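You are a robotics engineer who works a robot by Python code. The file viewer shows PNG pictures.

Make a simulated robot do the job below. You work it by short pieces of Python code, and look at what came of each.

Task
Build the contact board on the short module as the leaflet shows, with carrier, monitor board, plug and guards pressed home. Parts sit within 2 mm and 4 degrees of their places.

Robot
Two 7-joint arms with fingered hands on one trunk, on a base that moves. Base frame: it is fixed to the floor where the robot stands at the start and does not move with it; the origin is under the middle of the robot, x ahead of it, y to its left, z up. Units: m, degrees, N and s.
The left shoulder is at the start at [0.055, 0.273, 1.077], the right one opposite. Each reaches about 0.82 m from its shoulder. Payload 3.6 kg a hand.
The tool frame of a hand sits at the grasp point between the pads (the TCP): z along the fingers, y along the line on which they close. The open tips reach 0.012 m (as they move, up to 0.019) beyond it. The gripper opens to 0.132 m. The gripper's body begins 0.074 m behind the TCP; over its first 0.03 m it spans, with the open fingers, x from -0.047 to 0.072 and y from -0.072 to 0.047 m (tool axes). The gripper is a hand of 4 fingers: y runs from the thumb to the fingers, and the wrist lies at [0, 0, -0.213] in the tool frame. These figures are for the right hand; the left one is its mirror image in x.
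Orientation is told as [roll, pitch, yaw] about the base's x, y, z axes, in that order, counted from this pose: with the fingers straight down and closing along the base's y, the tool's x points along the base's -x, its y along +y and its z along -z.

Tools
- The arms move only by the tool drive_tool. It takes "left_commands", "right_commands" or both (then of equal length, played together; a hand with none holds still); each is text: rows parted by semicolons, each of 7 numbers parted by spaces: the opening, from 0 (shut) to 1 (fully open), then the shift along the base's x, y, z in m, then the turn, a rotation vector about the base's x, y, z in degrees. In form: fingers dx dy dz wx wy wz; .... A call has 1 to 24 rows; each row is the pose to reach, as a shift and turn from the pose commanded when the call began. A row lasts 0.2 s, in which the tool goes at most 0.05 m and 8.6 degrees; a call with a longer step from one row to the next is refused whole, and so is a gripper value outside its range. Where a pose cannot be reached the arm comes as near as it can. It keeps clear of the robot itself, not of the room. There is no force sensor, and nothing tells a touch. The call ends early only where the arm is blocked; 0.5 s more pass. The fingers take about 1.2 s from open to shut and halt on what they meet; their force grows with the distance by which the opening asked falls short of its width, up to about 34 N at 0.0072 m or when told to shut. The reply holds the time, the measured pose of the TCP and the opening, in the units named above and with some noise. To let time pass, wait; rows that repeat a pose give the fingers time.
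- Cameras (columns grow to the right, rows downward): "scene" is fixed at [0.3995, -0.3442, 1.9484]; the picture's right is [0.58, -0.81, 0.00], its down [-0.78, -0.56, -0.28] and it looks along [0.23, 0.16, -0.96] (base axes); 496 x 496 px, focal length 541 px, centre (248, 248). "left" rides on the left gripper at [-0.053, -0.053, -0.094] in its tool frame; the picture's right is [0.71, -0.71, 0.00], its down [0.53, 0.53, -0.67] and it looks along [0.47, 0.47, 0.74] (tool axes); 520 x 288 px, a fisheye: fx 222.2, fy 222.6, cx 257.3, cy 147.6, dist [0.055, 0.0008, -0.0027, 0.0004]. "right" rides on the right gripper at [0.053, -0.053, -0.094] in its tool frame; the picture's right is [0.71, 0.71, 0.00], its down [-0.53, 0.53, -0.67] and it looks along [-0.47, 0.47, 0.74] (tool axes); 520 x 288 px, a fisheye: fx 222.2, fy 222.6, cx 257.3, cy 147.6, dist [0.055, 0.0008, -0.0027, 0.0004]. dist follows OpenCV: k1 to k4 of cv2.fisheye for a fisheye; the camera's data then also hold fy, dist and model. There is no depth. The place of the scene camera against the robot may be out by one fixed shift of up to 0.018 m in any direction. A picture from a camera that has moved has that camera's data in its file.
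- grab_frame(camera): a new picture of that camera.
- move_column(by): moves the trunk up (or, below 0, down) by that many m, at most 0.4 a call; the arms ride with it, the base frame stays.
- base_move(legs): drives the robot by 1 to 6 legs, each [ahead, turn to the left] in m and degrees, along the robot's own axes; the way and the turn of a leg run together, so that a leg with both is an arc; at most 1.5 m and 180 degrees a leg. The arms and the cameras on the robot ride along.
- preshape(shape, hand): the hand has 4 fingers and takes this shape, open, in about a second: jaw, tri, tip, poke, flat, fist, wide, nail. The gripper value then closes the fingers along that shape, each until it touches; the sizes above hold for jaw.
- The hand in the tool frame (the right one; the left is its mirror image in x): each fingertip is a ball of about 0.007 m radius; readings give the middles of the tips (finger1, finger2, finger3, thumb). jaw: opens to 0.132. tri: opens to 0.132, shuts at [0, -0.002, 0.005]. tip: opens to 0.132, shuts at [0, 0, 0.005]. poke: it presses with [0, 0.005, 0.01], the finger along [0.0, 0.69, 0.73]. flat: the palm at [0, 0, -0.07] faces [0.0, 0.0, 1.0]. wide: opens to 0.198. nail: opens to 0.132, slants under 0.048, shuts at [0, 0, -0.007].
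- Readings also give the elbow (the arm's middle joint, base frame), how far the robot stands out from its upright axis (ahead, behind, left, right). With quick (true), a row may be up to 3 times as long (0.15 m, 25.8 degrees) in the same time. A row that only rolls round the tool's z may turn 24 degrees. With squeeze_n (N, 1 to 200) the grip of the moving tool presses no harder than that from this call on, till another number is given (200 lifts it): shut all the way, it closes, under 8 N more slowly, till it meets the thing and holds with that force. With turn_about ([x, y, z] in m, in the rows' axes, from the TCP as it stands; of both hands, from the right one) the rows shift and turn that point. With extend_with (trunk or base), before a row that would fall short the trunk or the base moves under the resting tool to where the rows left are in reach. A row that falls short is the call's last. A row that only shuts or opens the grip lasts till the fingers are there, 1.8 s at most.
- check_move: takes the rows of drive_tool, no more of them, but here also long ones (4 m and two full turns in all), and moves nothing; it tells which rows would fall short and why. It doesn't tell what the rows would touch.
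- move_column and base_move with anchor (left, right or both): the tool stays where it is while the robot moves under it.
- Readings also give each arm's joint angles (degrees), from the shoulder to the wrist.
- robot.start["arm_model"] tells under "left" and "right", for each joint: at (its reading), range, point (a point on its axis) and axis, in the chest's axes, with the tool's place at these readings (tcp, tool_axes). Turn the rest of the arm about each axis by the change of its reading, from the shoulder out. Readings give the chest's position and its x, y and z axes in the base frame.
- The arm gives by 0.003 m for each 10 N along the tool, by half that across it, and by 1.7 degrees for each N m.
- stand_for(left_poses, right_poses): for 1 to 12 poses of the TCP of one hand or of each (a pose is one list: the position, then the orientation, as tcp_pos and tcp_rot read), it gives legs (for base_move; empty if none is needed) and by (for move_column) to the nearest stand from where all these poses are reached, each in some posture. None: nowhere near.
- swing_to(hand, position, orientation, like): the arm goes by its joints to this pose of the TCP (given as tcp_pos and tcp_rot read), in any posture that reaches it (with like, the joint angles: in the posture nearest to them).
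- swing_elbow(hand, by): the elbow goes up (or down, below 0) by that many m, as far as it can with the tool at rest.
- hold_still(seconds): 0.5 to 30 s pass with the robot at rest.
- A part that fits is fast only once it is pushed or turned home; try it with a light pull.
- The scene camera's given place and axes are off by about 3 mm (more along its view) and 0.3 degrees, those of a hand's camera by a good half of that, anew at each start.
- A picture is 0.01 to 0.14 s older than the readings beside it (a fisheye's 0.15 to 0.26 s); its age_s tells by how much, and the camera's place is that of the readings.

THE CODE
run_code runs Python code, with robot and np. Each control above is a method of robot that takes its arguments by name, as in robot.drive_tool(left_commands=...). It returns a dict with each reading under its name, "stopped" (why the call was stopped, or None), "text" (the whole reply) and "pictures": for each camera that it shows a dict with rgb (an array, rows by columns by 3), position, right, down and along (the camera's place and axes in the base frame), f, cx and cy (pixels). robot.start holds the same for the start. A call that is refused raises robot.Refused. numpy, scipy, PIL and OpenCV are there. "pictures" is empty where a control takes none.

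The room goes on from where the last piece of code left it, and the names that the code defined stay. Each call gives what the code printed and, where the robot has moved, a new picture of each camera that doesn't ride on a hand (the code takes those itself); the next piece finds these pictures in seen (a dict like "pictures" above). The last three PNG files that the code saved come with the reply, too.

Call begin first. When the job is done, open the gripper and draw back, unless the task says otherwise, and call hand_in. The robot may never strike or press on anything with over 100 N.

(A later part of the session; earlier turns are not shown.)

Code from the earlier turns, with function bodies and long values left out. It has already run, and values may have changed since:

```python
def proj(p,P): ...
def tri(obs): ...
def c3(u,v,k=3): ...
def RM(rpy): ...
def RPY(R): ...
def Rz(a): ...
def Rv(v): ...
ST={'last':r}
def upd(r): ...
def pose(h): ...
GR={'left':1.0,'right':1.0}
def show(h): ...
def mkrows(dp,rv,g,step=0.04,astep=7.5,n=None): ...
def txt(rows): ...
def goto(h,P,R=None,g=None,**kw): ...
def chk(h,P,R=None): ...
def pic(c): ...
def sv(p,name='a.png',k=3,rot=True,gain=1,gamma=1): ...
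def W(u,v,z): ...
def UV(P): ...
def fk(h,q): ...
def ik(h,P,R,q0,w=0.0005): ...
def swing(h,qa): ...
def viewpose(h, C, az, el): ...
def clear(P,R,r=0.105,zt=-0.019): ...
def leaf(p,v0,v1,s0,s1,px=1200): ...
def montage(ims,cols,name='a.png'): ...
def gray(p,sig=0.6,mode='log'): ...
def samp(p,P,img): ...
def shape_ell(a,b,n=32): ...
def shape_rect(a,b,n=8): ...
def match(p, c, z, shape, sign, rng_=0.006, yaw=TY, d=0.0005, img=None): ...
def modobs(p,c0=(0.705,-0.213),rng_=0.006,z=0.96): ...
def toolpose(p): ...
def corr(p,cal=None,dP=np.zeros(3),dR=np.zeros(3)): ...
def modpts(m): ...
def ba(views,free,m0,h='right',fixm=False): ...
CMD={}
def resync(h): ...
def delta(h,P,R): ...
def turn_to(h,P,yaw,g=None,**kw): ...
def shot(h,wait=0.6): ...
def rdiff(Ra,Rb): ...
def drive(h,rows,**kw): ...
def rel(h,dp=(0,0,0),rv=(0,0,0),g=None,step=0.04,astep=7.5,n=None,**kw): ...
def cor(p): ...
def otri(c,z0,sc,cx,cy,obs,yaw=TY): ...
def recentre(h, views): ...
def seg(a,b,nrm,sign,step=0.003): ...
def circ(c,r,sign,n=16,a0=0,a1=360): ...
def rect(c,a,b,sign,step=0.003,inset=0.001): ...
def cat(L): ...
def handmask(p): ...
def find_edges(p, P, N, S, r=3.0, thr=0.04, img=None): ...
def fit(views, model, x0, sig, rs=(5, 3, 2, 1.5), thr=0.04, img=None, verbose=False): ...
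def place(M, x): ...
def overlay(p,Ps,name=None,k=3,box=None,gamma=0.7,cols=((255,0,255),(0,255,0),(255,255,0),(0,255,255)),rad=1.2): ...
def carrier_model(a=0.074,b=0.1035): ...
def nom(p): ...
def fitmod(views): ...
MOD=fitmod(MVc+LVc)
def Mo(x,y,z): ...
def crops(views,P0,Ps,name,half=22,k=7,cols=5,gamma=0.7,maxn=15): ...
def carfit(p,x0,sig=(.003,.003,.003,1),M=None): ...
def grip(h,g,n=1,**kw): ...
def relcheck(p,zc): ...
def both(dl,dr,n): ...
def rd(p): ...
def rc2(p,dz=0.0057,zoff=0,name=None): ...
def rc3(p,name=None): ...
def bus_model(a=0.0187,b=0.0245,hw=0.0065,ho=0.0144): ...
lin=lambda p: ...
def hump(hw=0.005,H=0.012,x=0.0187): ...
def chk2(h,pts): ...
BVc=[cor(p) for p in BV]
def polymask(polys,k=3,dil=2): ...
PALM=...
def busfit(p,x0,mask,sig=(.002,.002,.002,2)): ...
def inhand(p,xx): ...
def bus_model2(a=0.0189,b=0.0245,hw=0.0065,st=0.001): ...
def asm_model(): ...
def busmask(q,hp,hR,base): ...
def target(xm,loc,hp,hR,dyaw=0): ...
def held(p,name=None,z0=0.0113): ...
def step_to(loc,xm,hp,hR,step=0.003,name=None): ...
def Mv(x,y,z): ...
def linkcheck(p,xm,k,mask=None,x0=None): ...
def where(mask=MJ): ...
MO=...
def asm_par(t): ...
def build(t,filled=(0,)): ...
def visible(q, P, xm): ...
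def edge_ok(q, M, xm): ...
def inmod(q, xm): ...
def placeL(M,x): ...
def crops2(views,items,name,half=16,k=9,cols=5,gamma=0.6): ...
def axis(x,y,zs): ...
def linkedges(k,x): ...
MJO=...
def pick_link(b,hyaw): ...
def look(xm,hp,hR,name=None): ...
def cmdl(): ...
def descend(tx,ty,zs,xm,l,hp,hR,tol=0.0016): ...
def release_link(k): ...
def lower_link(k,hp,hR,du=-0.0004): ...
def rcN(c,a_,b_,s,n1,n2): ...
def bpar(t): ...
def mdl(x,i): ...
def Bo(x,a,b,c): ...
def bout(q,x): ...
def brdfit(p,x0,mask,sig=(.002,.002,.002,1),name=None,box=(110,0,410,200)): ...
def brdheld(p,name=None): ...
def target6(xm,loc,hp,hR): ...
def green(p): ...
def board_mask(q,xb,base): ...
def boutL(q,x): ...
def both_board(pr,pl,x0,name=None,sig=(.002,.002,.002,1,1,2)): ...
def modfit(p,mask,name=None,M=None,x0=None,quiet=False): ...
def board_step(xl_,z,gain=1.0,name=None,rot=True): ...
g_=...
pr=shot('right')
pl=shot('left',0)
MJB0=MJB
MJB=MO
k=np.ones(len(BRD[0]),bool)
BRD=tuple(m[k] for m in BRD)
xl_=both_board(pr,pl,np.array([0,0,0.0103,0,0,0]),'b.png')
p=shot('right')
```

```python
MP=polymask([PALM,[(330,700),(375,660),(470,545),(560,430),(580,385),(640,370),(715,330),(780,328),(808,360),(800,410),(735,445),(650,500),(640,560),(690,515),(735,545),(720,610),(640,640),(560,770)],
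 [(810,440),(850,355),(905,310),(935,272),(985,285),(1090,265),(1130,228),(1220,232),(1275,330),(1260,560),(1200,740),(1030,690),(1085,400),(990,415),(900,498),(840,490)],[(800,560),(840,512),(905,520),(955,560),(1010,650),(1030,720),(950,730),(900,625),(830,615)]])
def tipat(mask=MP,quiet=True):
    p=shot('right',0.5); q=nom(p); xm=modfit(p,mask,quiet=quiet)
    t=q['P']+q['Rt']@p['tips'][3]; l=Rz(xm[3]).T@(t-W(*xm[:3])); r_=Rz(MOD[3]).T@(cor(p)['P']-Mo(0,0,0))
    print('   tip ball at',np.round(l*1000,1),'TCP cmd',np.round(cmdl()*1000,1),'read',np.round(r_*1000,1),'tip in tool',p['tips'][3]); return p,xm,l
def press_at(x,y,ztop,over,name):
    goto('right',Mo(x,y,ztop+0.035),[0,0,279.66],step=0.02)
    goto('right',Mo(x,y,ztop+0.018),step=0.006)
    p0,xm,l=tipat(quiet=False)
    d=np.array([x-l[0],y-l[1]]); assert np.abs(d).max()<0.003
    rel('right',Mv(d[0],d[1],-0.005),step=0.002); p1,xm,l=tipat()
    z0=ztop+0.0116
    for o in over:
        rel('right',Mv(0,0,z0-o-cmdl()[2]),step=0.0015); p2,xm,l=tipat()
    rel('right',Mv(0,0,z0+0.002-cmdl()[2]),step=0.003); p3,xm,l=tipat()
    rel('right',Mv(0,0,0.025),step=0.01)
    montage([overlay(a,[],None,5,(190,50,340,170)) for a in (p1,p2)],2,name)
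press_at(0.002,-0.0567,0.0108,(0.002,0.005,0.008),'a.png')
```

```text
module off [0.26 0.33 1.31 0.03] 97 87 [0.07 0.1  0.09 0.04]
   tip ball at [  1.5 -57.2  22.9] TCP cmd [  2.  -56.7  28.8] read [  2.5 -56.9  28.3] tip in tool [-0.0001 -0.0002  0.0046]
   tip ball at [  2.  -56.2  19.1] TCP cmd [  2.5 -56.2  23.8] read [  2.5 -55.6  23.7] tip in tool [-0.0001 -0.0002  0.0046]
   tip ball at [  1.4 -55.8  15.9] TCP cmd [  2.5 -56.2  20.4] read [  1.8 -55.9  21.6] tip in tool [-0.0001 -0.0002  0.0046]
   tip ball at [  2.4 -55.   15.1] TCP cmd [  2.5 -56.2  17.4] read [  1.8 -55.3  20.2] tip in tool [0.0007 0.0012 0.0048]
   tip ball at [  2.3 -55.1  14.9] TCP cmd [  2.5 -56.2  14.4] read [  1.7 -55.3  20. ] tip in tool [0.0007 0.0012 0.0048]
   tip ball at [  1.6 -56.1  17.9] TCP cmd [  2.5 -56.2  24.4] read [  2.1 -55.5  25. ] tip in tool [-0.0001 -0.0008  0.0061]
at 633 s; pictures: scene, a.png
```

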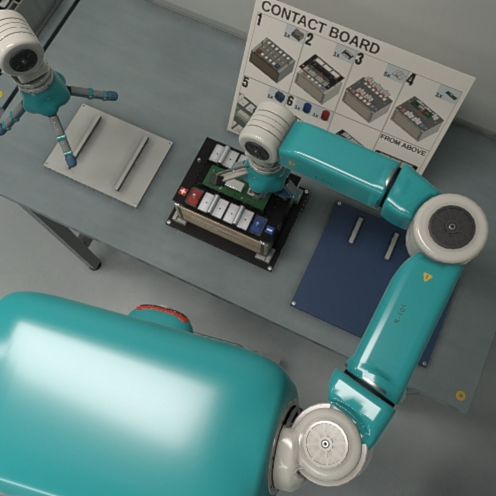

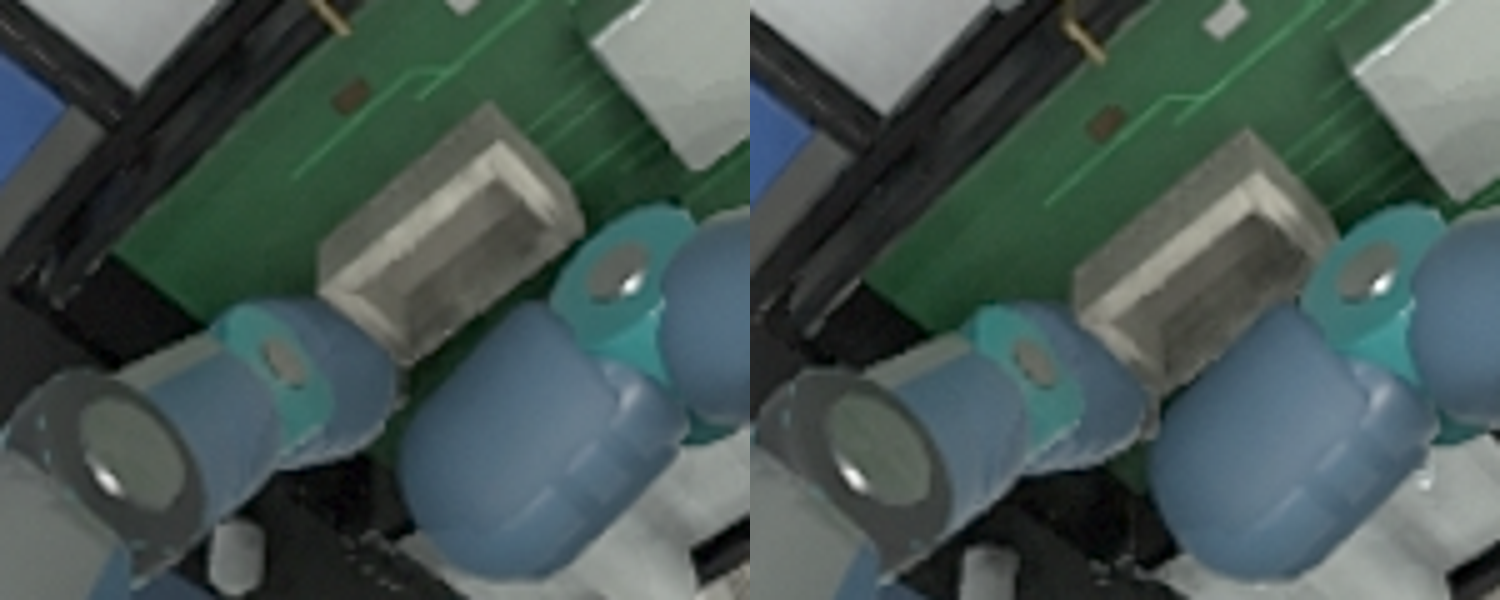

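```python
def board_only(ps_,masks,x0=(0,0,0.0105,0,0,0),name=None):
    vs=[];Ms=[]; x0=np.array(x0,float)
    for p,mk in zip(ps_,masks):
        q=nom(p); xm=modfit(p,mk,quiet=True); q['mask']=mk; ql=inmod(q,xm); q2=dict(ql); q2['useg']=True
        BO=boutL(ql,x0); c=ql['position']
        hid=(np.abs(BO[1][:,0])>0.5)&(np.abs(c[0])>0.018)&(np.sign(BO[0][:,0])==np.sign(c[0])); BO=tuple(m[~hid] for m in BO)
        vs+=[ql,q2]; Ms+=[BRD,BO]
    xx,inf=fit(vs,lambda x,i:placeL(Ms[i],x),x0,(.001,.001,.002,.5,1.5,2),img=lambda v:green(v) if v.get('useg') else gray(v,0.5),thr=0.05,rs=(3,2,1.5))
    print('board in module',np.round(xx*[1e3,1e3,1e3,1,1,1],2),inf['n'],inf['inl'],np.round(inf['sd']*[1e3,1e3,1e3,1,1,1],2))
    if name: overlay(vs[0],[placeL(Ms[i],xx)[0][inf['E'][i][2]] for i in (0,1)],name,k=4,box=(100,0,420,200))
    return xx
board_only([pr],[MO])
goto('right',Mo(0.01,-0.01,0.05)); pa=shot('right')
turn_to('right',Mo(-0.025,0,0.05),144.66); pb=shot('right')
board_only([pa],[MP]); board_only([pb],[MP],name='a.png'); board_only([pa,pb],[MP,MP]);
```

```text
board in module [ 0.88  0.35 11.65 -0.31 -0.16  0.44] 167 166 [0.08 0.04 0.1  0.09 0.11 0.16]
board in module [-0.52  0.21 11.55 -0.57 -0.29 -0.44] 120 118 [0.06 0.05 0.12 0.1  0.15 0.19]
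board in module [ 1.04  0.17 11.81 -0.08 -0.05 -0.19] 157 154 [0.05 0.04 0.09 0.08 0.1  0.18]
board in module [ 0.1   0.23 10.04 -0.31  0.85 -0.39] 271 211 [0.03 0.04 0.06 0.06 0.11 0.19]
at 639 s; pictures: scene, a.png
```

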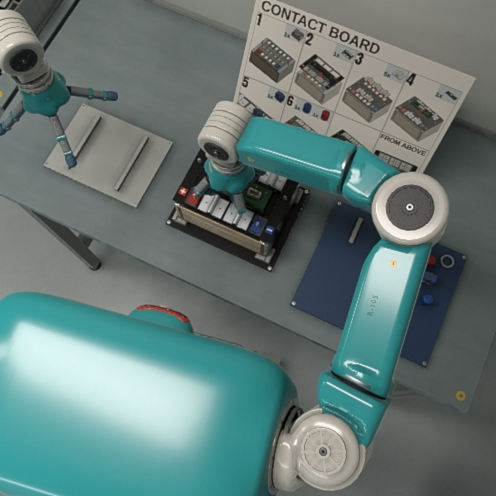

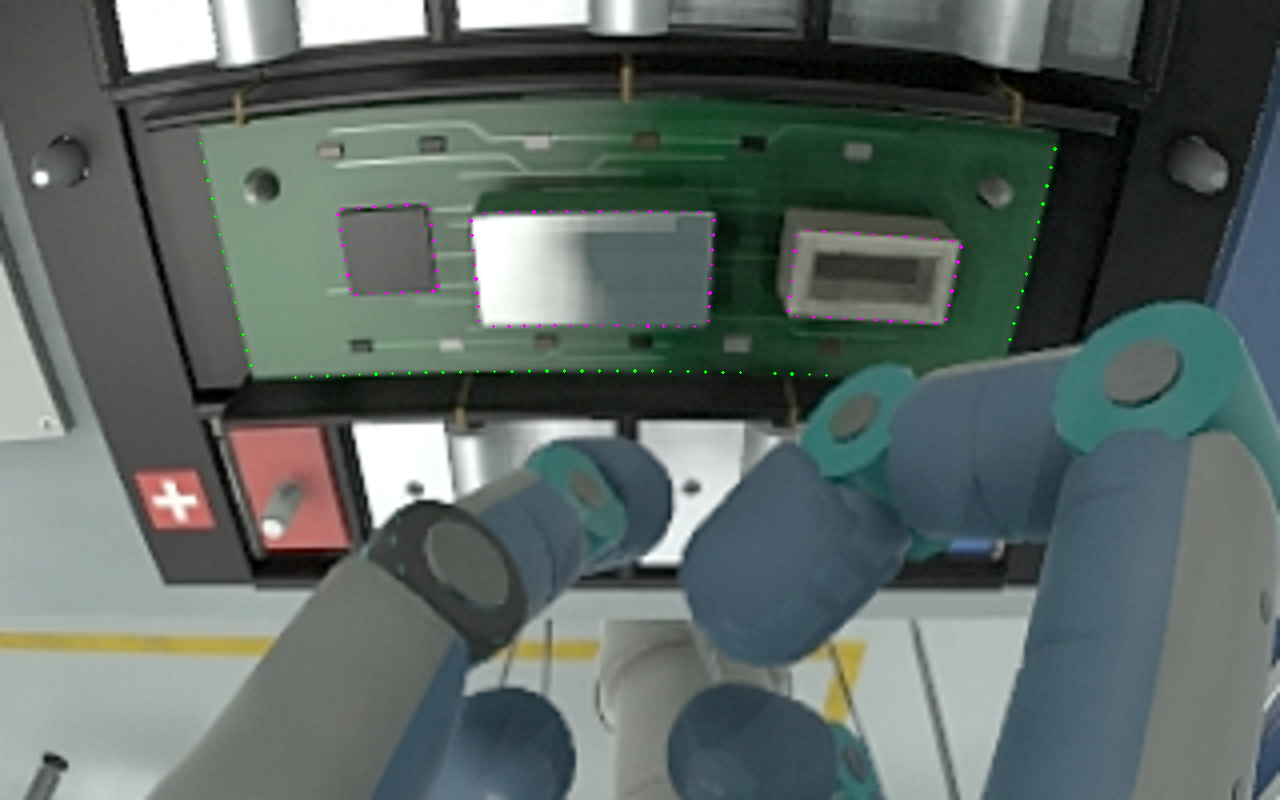

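```python
turn_to('right',Mo(0,0.02,0.06),279.66)
press_at(0.002,0.0555,0.0101,(0.002,0.006,0.009,0.011),'a.png')
press_at(0.002,-0.0572,0.0101,(0.006,0.011),'b.png')
```

```text
module off [ 0.12 -0.46 -1.05 -0.08] 108 84 [0.05 0.09 0.1  0.04]
   tip ball at [ 1.  55.9 23. ] TCP cmd [ 2.  55.5 28.1] read [ 1.4 55.4 29.3] tip in tool [-0.0001 -0.0008  0.0061]
   tip ball at [ 2.  55.6 17.4] TCP cmd [ 3.  55.1 23.1] read [ 3.1 55.1 23.3] tip in tool [-0.0001 -0.0008  0.0061]
   tip ball at [ 2.6 56.2 17. ] TCP cmd [ 3.  55.1 19.7] read [ 2.7 55.5 21.4] tip in tool [ 0.0003 -0.0002  0.0044]
   tip ball at [ 3.5 56.2 15.2] TCP cmd [ 3.  55.1 15.7] read [ 1.2 54.6 20.5] tip in tool [0.0003 0.002  0.0055]
module off [ 1.93  0.55 -2.27  0.3 ] 63 39 [0.07 0.08 0.23 0.04]
   tip ball at [ 2.3 55.  11.2] TCP cmd [ 3.  55.1 12.7] read [ 1.3 54.5 19.8] tip in tool [0.0004 0.0009 0.0038]
module off [0.75 1.48 0.39 0.02] 42 32 [0.1  0.09 0.13 0.07]
   tip ball at [ 2.4 53.4  4.6] TCP cmd [ 3.  55.1 10.7] read [ 1.6 55.8 21. ] tip in tool [-0.0003  0.0001  0.0057]
   tip ball at [-3.  56.  16.7] TCP cmd [ 3.  55.1 23.7] read [ 2.4 55.2 24. ] tip in tool [ 0.0007 -0.0059  0.0079]
module off [ 0.32 -0.26  0.39  0.07] 97 88 [0.07 0.08 0.08 0.04]
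   tip ball at [  1.7 -57.5  21.6] TCP cmd [  2.  -57.2  28.1] read [  1.5 -56.6  28. ] tip in tool [-0.0005  0.0001  0.0061]
   tip ball at [  2.  -56.9  17. ] TCP cmd [  2.3 -56.9  23.1] read [  1.6 -56.6  23.5] tip in tool [-0.0005  0.0001  0.0061]
   tip ball at [  1.  -56.1  15.8] TCP cmd [  2.3 -56.9  15.7] read [  1.6 -56.3  20.1] tip in tool [0.0007 0.0006 0.0035]
module off [ 0.11 -4.03 -1.06  0.6 ] 21 17 [0.13 0.42 0.31 0.18]
   tip ball at [  2.8 -52.7   6.6] TCP cmd [  2.3 -56.9  10.7] read [  0.6 -56.3  20.3] tip in tool [0.0002 0.0012 0.0052]
   tip ball at [ -2.5 -57.7  15.5] TCP cmd [  2.3 -56.9  23.7] read [  1.3 -57.7  24.8] tip in tool [-0.0007 -0.0046  0.0087]
at 666 s; pictures: scene, a.png, b.png
```

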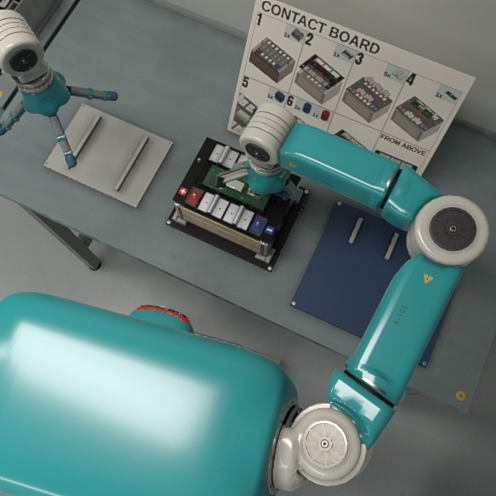

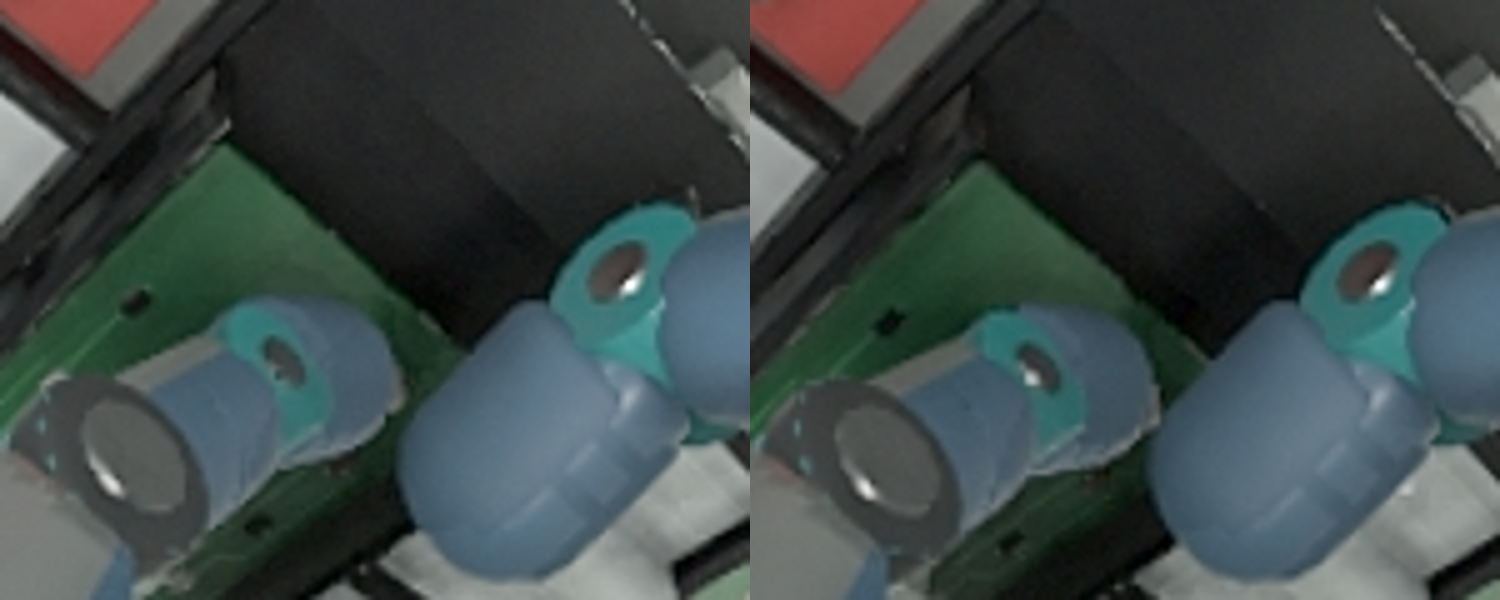

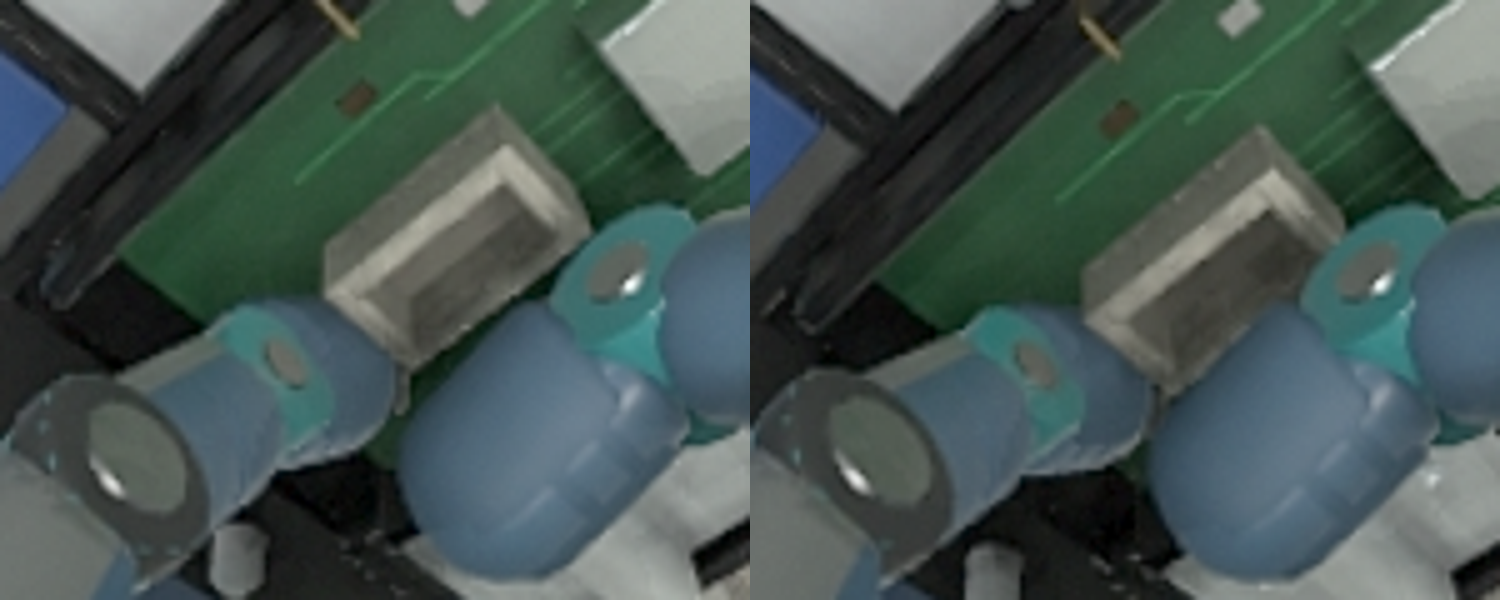

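```python
rel('right',(0,0,0.03))
turn_to('right',Mo(0,0.0048,0.085),144.66)
upd(robot.preshape(shape='jaw',hand='right')); grip('right',0.27,2,squeeze_n=7)
goto('right',Mo(0,0.0048,0.04),step=0.015)
def tcpat(mask):
    p=shot('right',0.5); q=nom(p); xm=modfit(p,mask,quiet=True); l=Rz(xm[3]).T@(q['P']-W(*xm[:3]))
    print('   TCP at',np.round(l*1000,2),'cmd',np.round(cmdl()*1000,2),'w',ST['last']['right_grip_width']); return p,xm,l
p,xm,l=tcpat(MJO)
rel('right',Mv(0.0002-l[0],0.0049-l[1],0.0234-cmdl()[2]),step=0.004); p,xm,l=tcpat(MJO)
grip('right',0.0,1,squeeze_n=7); p,xm,l=tcpat(MJB0); board_only([p],[MJB0],x0=(0.0005,0.0002,0.0113,0,0,0)); pp=[p]
for i in range(3):
    rel('right',(0,0,0.0008)); p,xm,l=tcpat(MJB0); xx=board_only([p],[MJB0],x0=(0.0005,0.0002,0.0113,0,0,0)); pp.append(p)
montage([overlay(a,[],None,5,(110,60,410,170)) for a in (pp[0],pp[-1])],1,'a.png')
```

```text
TCP at [ 0.69  6.04 39.29] cmd [-0.   4.8 40. ] w 0.0347
   TCP at [ 0.13  4.27 23.43] cmd [-0.49  3.66 23.4 ] w 0.0344
   TCP at [ 0.49  4.23 22.76] cmd [-0.49  3.66 23.4 ] w 0.0259
board in module [ 0.95  0.36 11.5  -0.24 -0.25  0.61] 40 38 [0.16 0.11 0.19 0.29 0.24 0.33]
   TCP at [ 0.52  4.27 22.82] cmd [-0.49  3.66 24.2 ] w 0.0259
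board in module [ 0.98  0.36 11.54 -0.2  -0.23  0.51] 42 39 [0.17 0.1  0.19 0.31 0.23 0.37]
   TCP at [ 0.55  4.2  23.15] cmd [-0.49  3.66 25.  ] w 0.0259
board in module [ 0.89  0.38 11.49 -0.06 -0.28  0.31] 41 40 [0.14 0.08 0.17 0.26 0.2  0.27]
   TCP at [ 0.53  4.38 23.23] cmd [-0.49  3.66 25.8 ] w 0.0258
board in module [ 0.89  0.31 11.43 -0.15 -0.28  0.17] 39 38 [0.14 0.08 0.17 0.25 0.21 0.24]
at 682 s; pictures: scene, a.png
```

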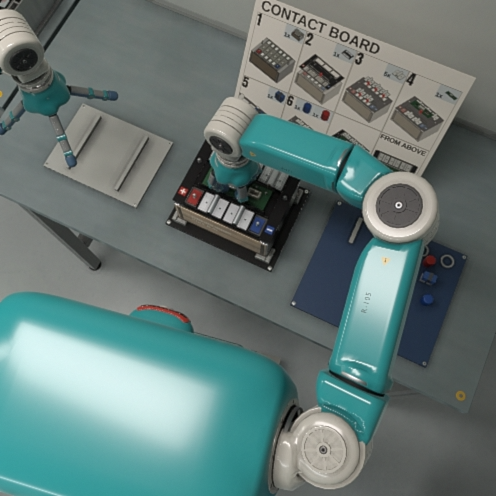

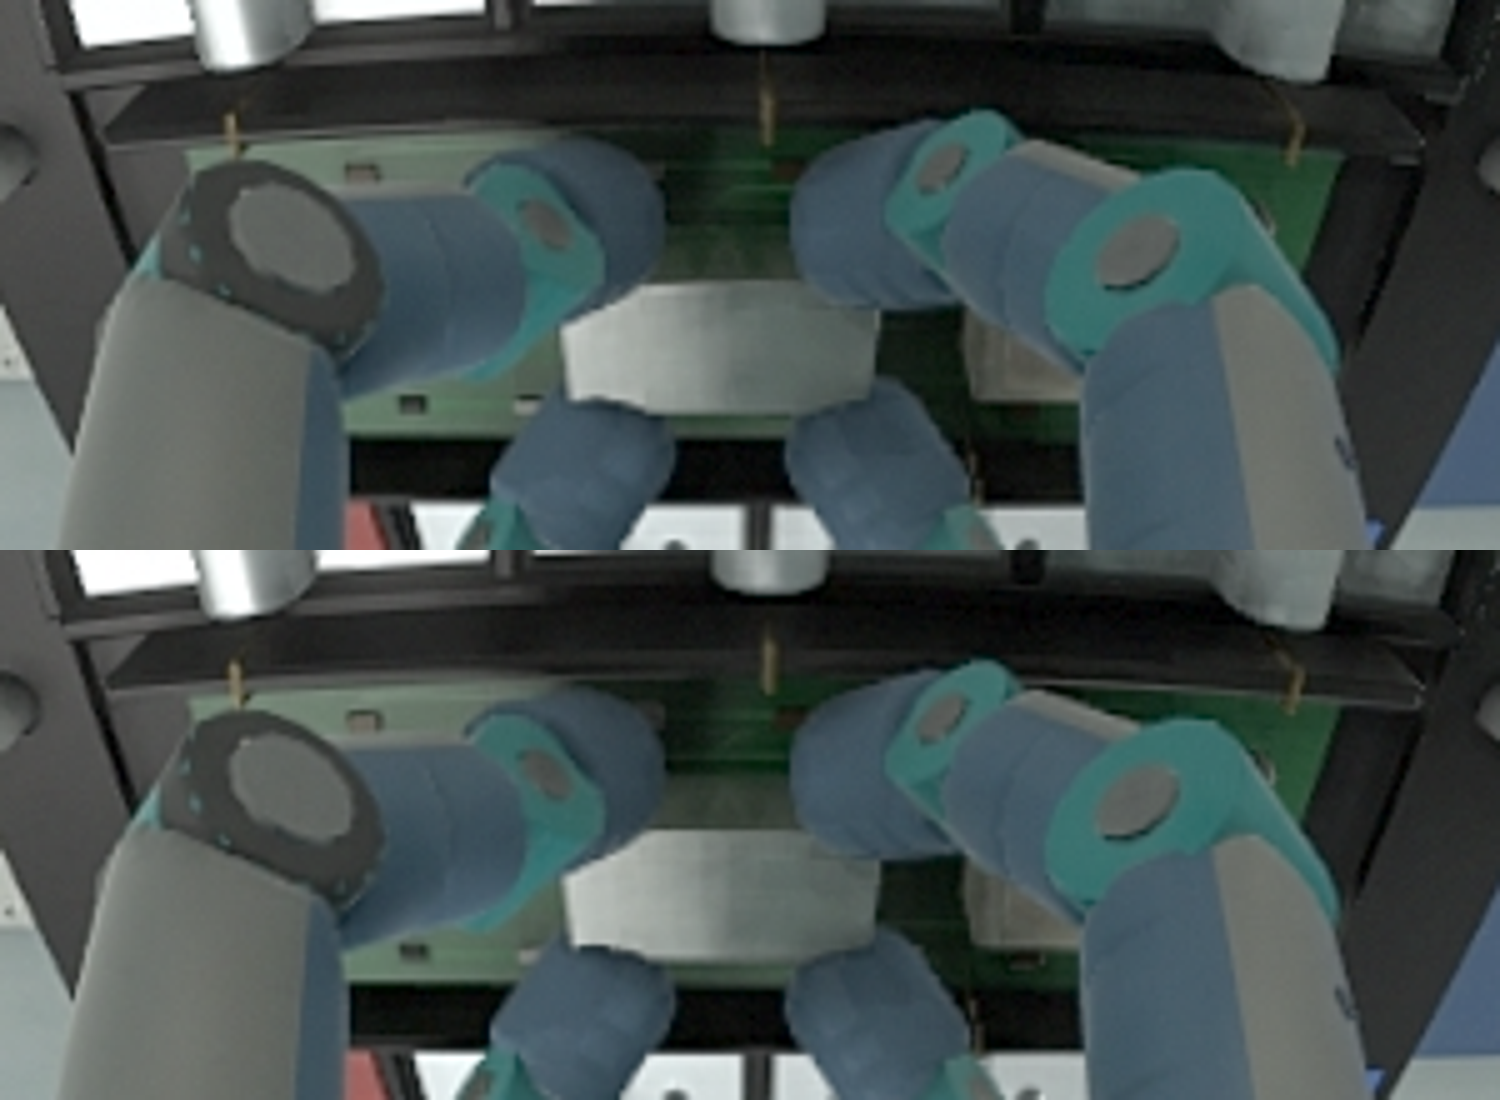

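```python
rel('right',(0,0,-0.0022)); grip('right',0.255,3,squeeze_n=10); upd(robot.hold_still(seconds=0.8))
rel('right',(0,0,0.002),g=0.30,n=2); upd(robot.hold_still(seconds=0.5)); rel('right',(0,0,0.014),step=0.004); rel('right',(0,0,0.035),step=0.012)
goto('right',W(0.72,-0.60,1.04),g=1.0)
upd(robot.preshape(shape='wide',hand='right')); GR['right']=1.0
PC=W(0.7255,-0.640,0.885)
PV=[]
def viewat(T,az,el,d):
    C=T-d*np.array([np.cos(np.radians(az))*np.cos(np.radians(el)),np.sin(np.radians(az))*np.cos(np.radians(el)),-np.sin(np.radians(el))])
    return viewpose('right',C,az,el)
for az in (190,235,280,325,145,100):
    P,R=viewat(PC+[0,0,0.022],az,52,0.135); print(az,UV(P),clear(P,R))
    turn_to('right',P+[0,0,0.03],az-45); goto('right',P,R); PV.append(cor(shot('right'))); rel('right',(0,0,0.03))
ims=[]
for q in PV+BVc[6:9]:
    u,v=proj(q,PC); ims.append(overlay(q,[PC],None,7,(int(u)-36,int(v)-36,int(u)+36,int(v)+36),0.6).rotate(180))
montage(ims,3,'a.png')
```

```text
190 [ 0.7404 -0.6401  0.9144] leaflet 0.050 zmin 0.921
235 [ 0.7361 -0.6295  0.9144] leaflet 0.027 zmin 0.921
280 [ 0.7256 -0.6251  0.9144] leaflet 0.057 zmin 0.921
325 [ 0.715  -0.6294  0.9144] leaflet 0.038 zmin 0.921
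145 [ 0.736  -0.6506  0.9144] leaflet 0.027 zmin 0.921
100 [ 0.7254 -0.6549  0.9144] leaflet 0.056 zmin 0.921
at 716 s; pictures: scene, a.png
```

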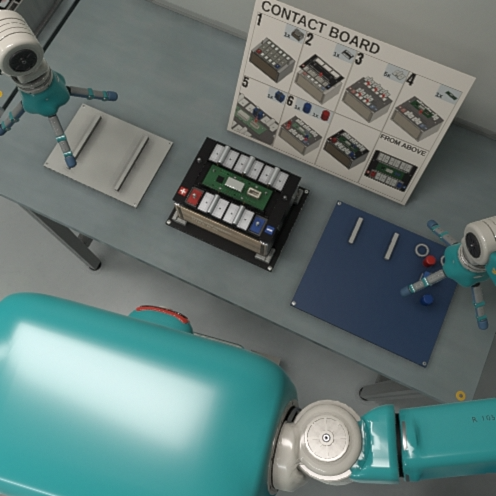

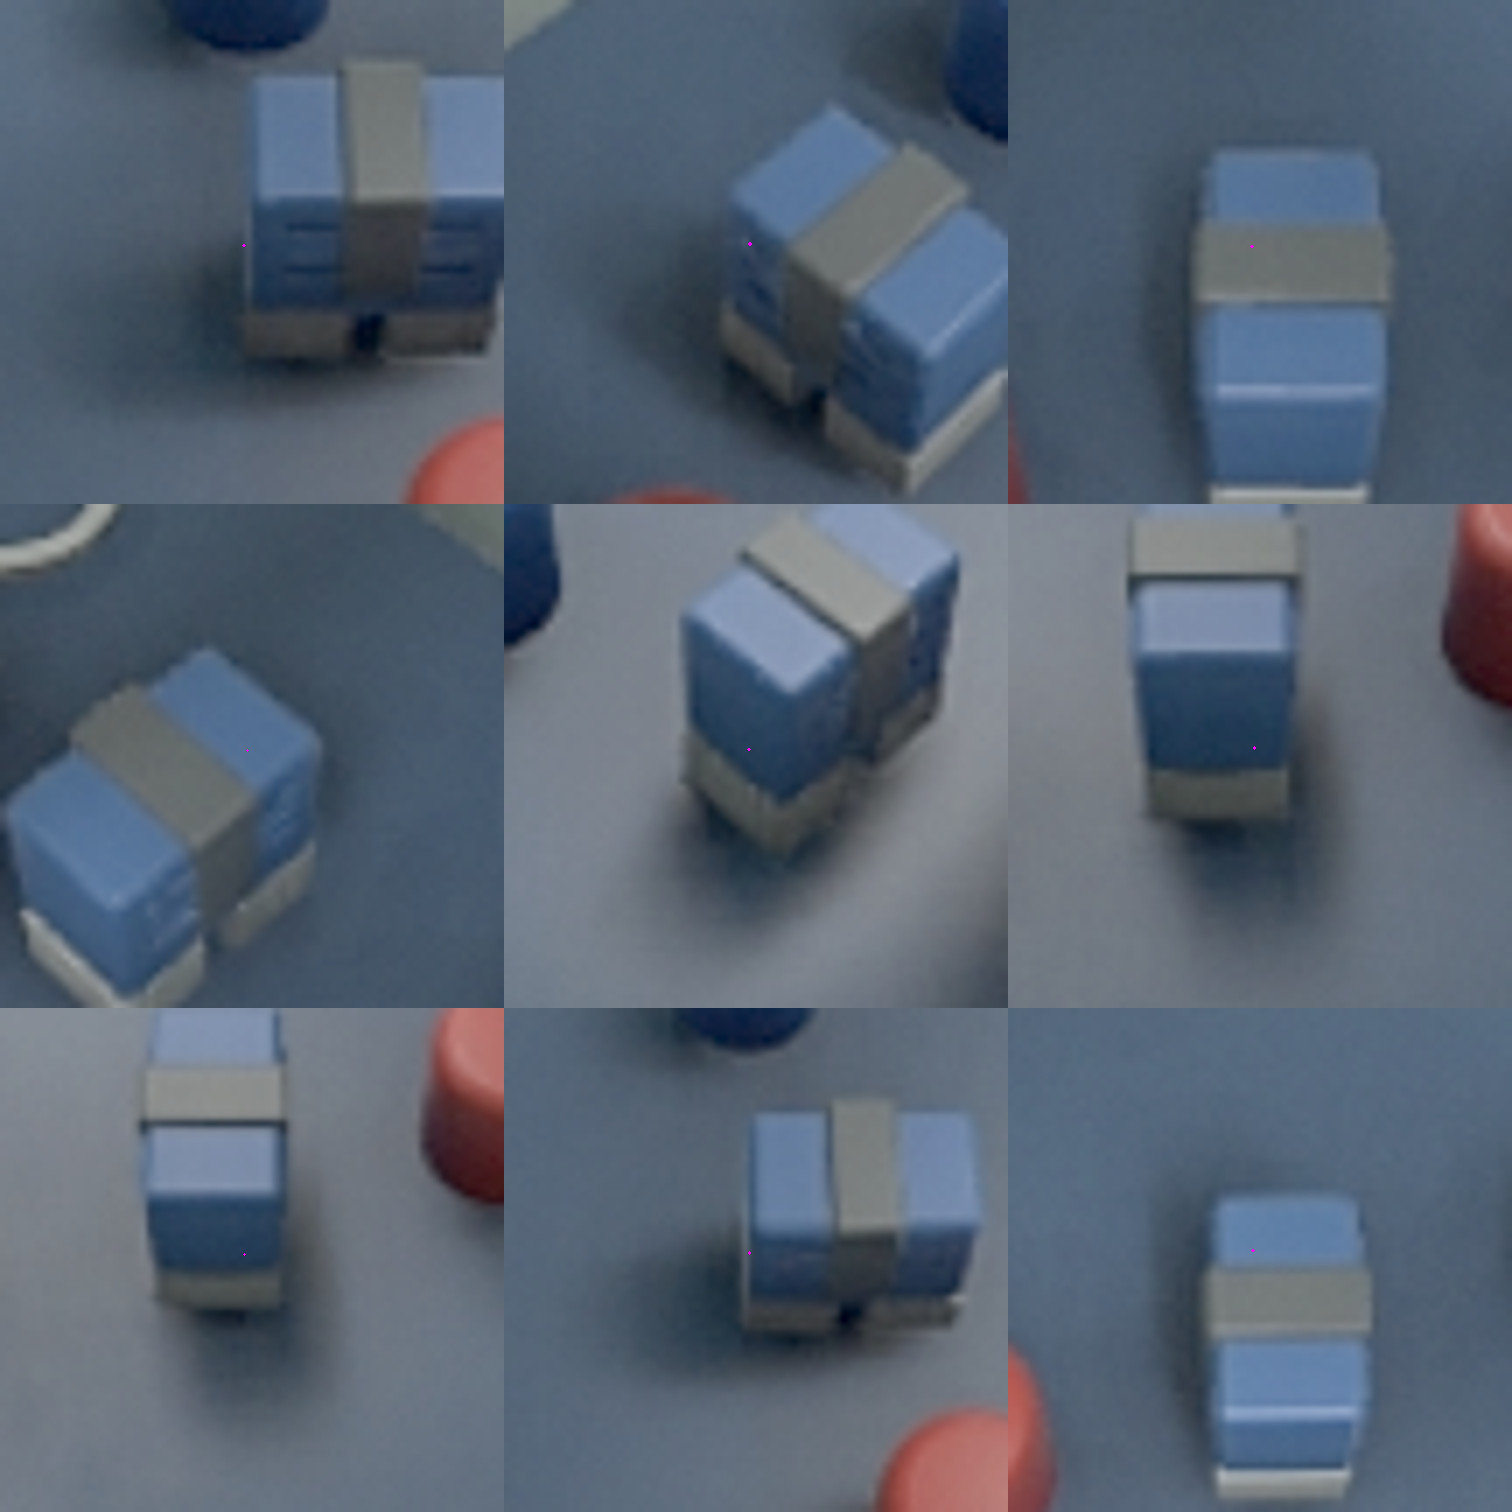

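```python
import inspect
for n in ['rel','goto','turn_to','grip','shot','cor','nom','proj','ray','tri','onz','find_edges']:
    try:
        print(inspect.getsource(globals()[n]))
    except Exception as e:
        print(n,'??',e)
```

```text
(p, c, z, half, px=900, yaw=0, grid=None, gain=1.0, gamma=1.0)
at 716 s; pictures: none, as the robot has not moved
```

```python
print(len(PV),[np.round(UV(p['position']),3) for p in PV])
C0=W(0.728,-0.652,0.89)
ims=[]
for p in PV:
    c=proj(p,C0); c=np.ravel(c)
    ims.append(overlay(p,[],None,5,(c[0]-55,c[1]-45,c[0]+55,c[1]+45)))
montage(ims,3,'a.png')
p=shot('right'); sv(p,'b.png',3,gamma=0.7)
```

```text
6 [array([ 0.807, -0.641,  1.011]), array([ 0.784, -0.583,  1.011]), array([ 0.726, -0.56 ,  1.012]), array([ 0.67 , -0.581,  1.012]), array([ 0.783, -0.699,  1.012]), array([ 0.723, -0.721,  1.012])]
at 717 s; pictures: scene, a.png, b.png
```

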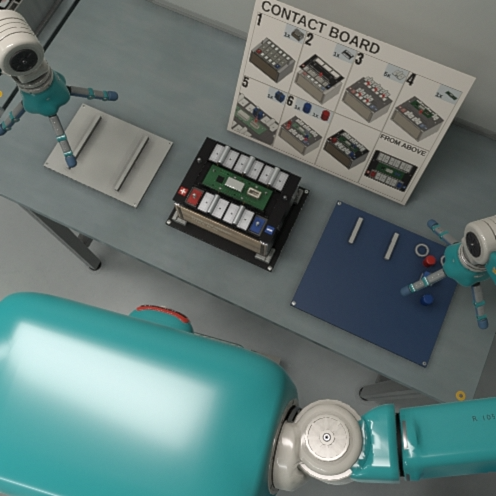

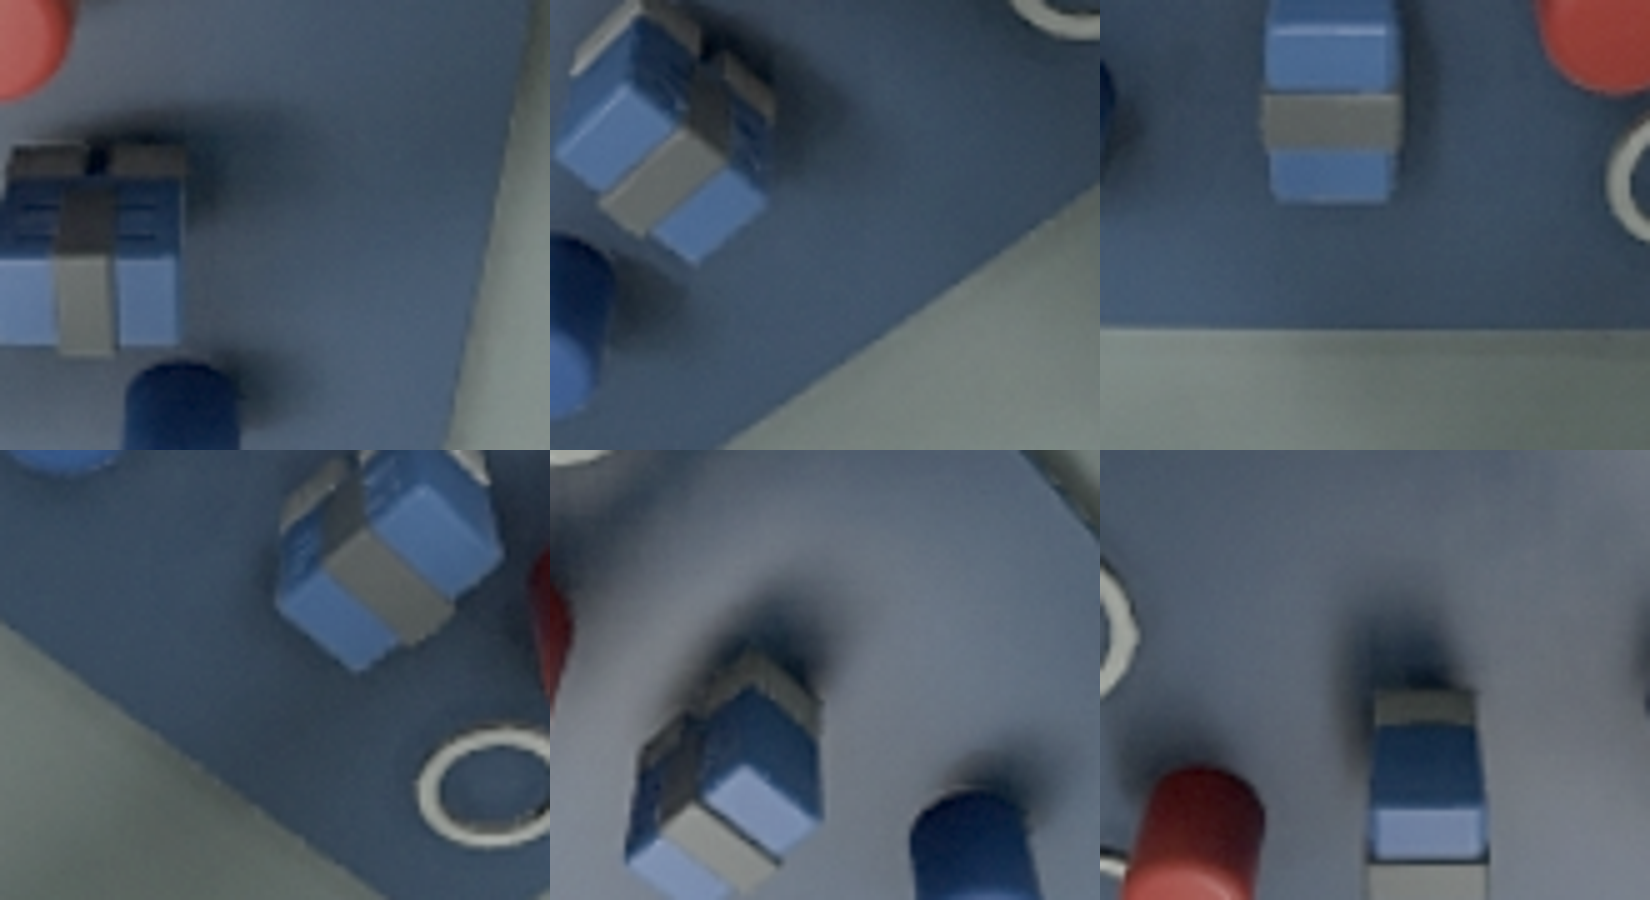

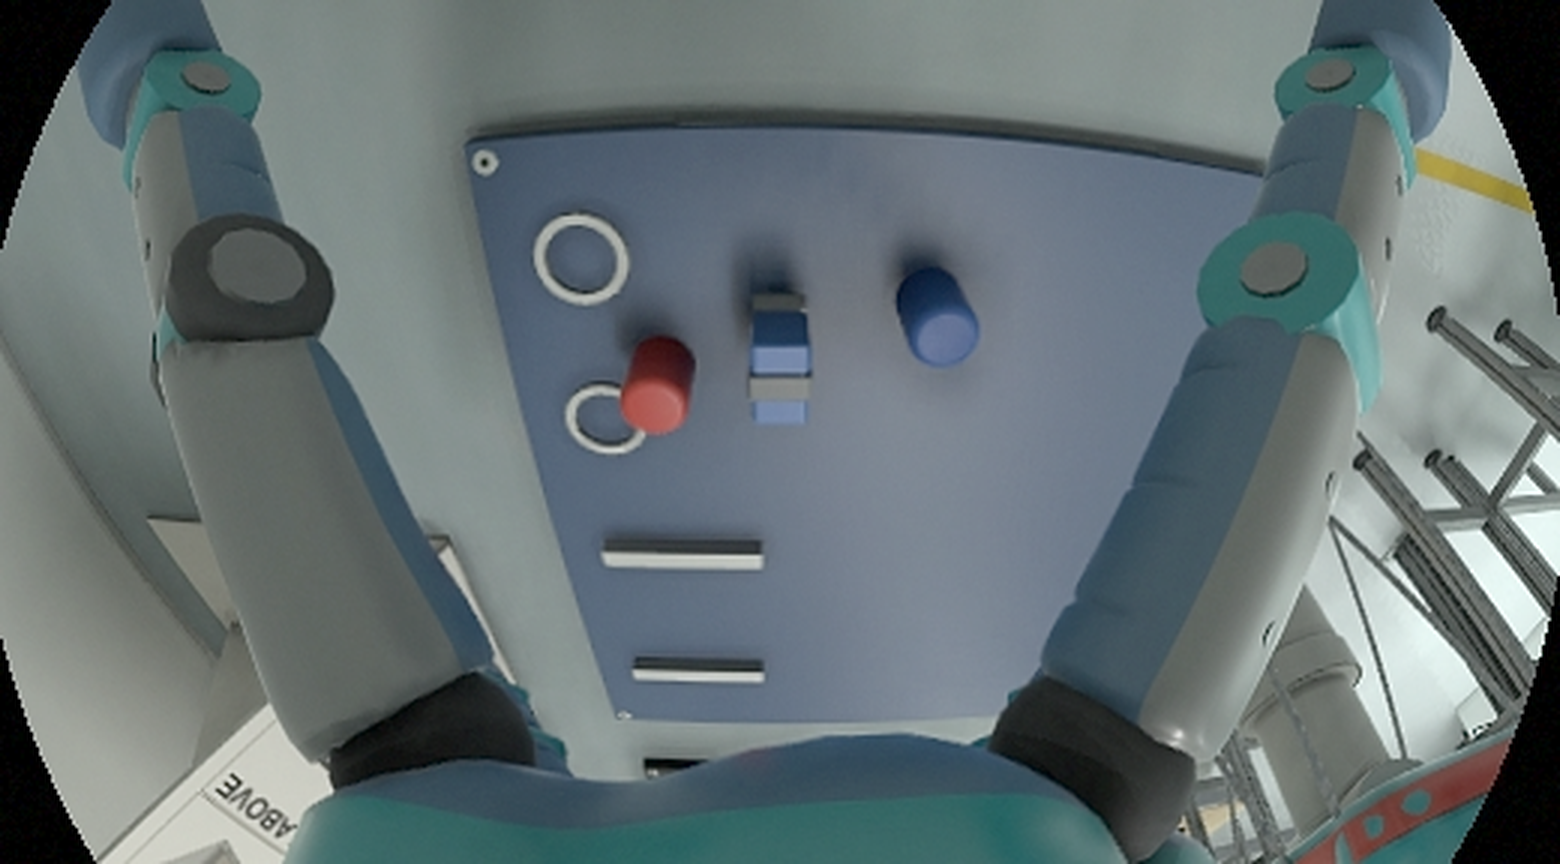

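```python
pts=[(85,300),(115,170),(232,122),(392,140),(170,400),(328,435)]
obs=[]
for p,(X,Y) in zip(PV,pts):
    c=np.ravel(proj(p,C0)); obs.append((p,int(c[0]-55)+(X+.5)/5-.5,int(c[1]-45)+(Y+.5)/5-.5))
X,res=tri(obs); print(UV(X),res)
PT=X
ims=[]
for p in PV:
    c=np.ravel(proj(p,PT-[0,0,0.01]))
    ims.append(overlay(p,[PT],None,7,(c[0]-40,c[1]-40,c[0]+40,c[1]+40),gamma=0.6))
montage(ims,3,'a.png')
print([np.round(UV(p['cP']),4) for p in PV])
```

```text
[ 0.723  -0.6274  0.8994] [array([0. , 0.8]), array([-0.1,  2.3]), array([ 1.3, -2.9]), array([-1.3, -0.2]), array([0. , 0.7]), array([-2.1, -0.8])]
[array([ 0.7404, -0.6401,  0.9144]), array([ 0.7361, -0.6295,  0.9144]), array([ 0.7256, -0.6251,  0.9144]), array([ 0.715 , -0.6294,  0.9144]), array([ 0.736 , -0.6506,  0.9144]), array([ 0.7254, -0.6549,  0.9144])]
at 717 s; pictures: a.png
```

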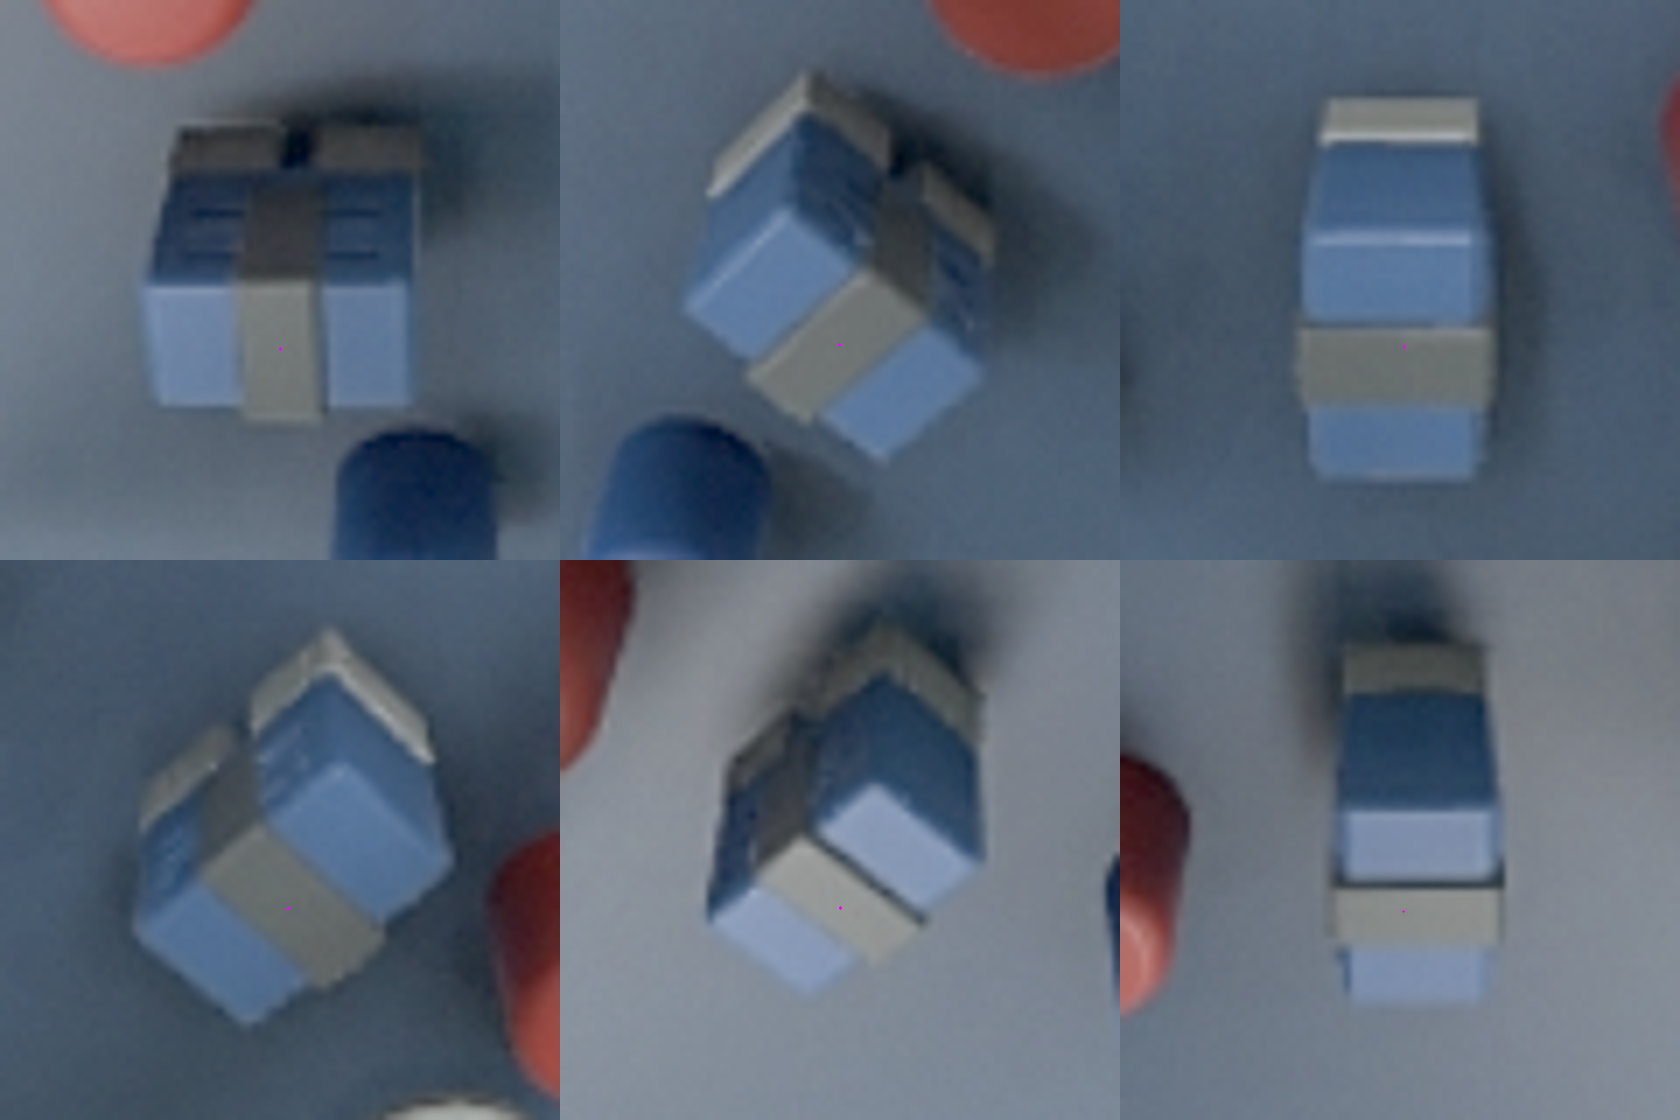

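```python
def pk(i,X,Y):
    p=PV[i]; c=np.ravel(proj(p,PT-[0,0,0.01])); X=X%560; Y=Y%560
    return (p,int(c[0]-40)+(X+.5)/7-.5,int(c[1]-40)+(Y+.5)/7-.5)
# strap corners
names={'strap +u+v':[(0,238,281),(1,867,270),(2,1493,327),(3,384,934),(4,757,883)],
'strap +u-v':[(0,318,281),(1,922,315),(2,1492,405),(3,327,990),(4,806,836),(5,1335,886)],
'strap -u+v':[(0,243,422),(1,748,376),(2,1299,327),(3,260,825),(4,877,968)],
'strap -u-v':[(0,322,422),(1,807,424),(2,1302,405),(3,207,880),(4,925,923),(5,1501,886)],
'blue +u+v':[(0,145,285),(1,785,210),(2,1478,235),(3,452,858),(4,710,922),(5,1350,1002)],
'blue +u-v':[(0,412,283),(1,980,368),(2,1478,478),(3,248,1024),(4,878,787),(5,1345,810)],
'blue -u+v':[(0,155,406),(1,686,305),(2,1308,235),(3,341,763),(4,810,997),(5,1488,1002)],
'blue -u-v':[(0,412,406),(1,884,463),(2,1312,478),(3,137,925),(4,980,865),(5,1492,810)],
'holder foot +u+v':[(0,180,128),(1,808,70),(2,1478,99)],
'holder foot -u+v':[(2,1326,99),(3,328,628),(1,718,158)],
'holder foot +u-v':[(0,420,126),(4,884,618),(5,1343,645)]}
for n,L in names.items():
    X,res=tri([pk(*l) for l in L]); print(n,np.round(UV(X)*1000,2),np.round(np.abs(res).max(),1))
```

```text
strap +u+v [ 730.53 -624.07  899.77] 1.7
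strap +u-v [ 730.5  -631.07  900.03] 2.4
strap -u+v [ 715.01 -623.88  899.86] 1.9
strap -u-v [ 715.   -631.03  900.02] 2.4
blue +u+v [ 729.27 -615.66  898.55] 2.7
blue +u-v [ 729.3  -639.15  898.92] 2.7
blue -u+v [ 715.86 -615.59  898.79] 2.5
blue -u-v [ 715.52 -639.26  898.7 ] 2.7
holder foot +u+v [ 729.74 -615.37  871.59] 1.3
holder foot -u+v [ 715.71 -614.7   872.35] 1.7
holder foot +u-v [ 729.74 -639.71  869.86] 1.1
at 717 s; pictures: none, as the robot has not moved
```

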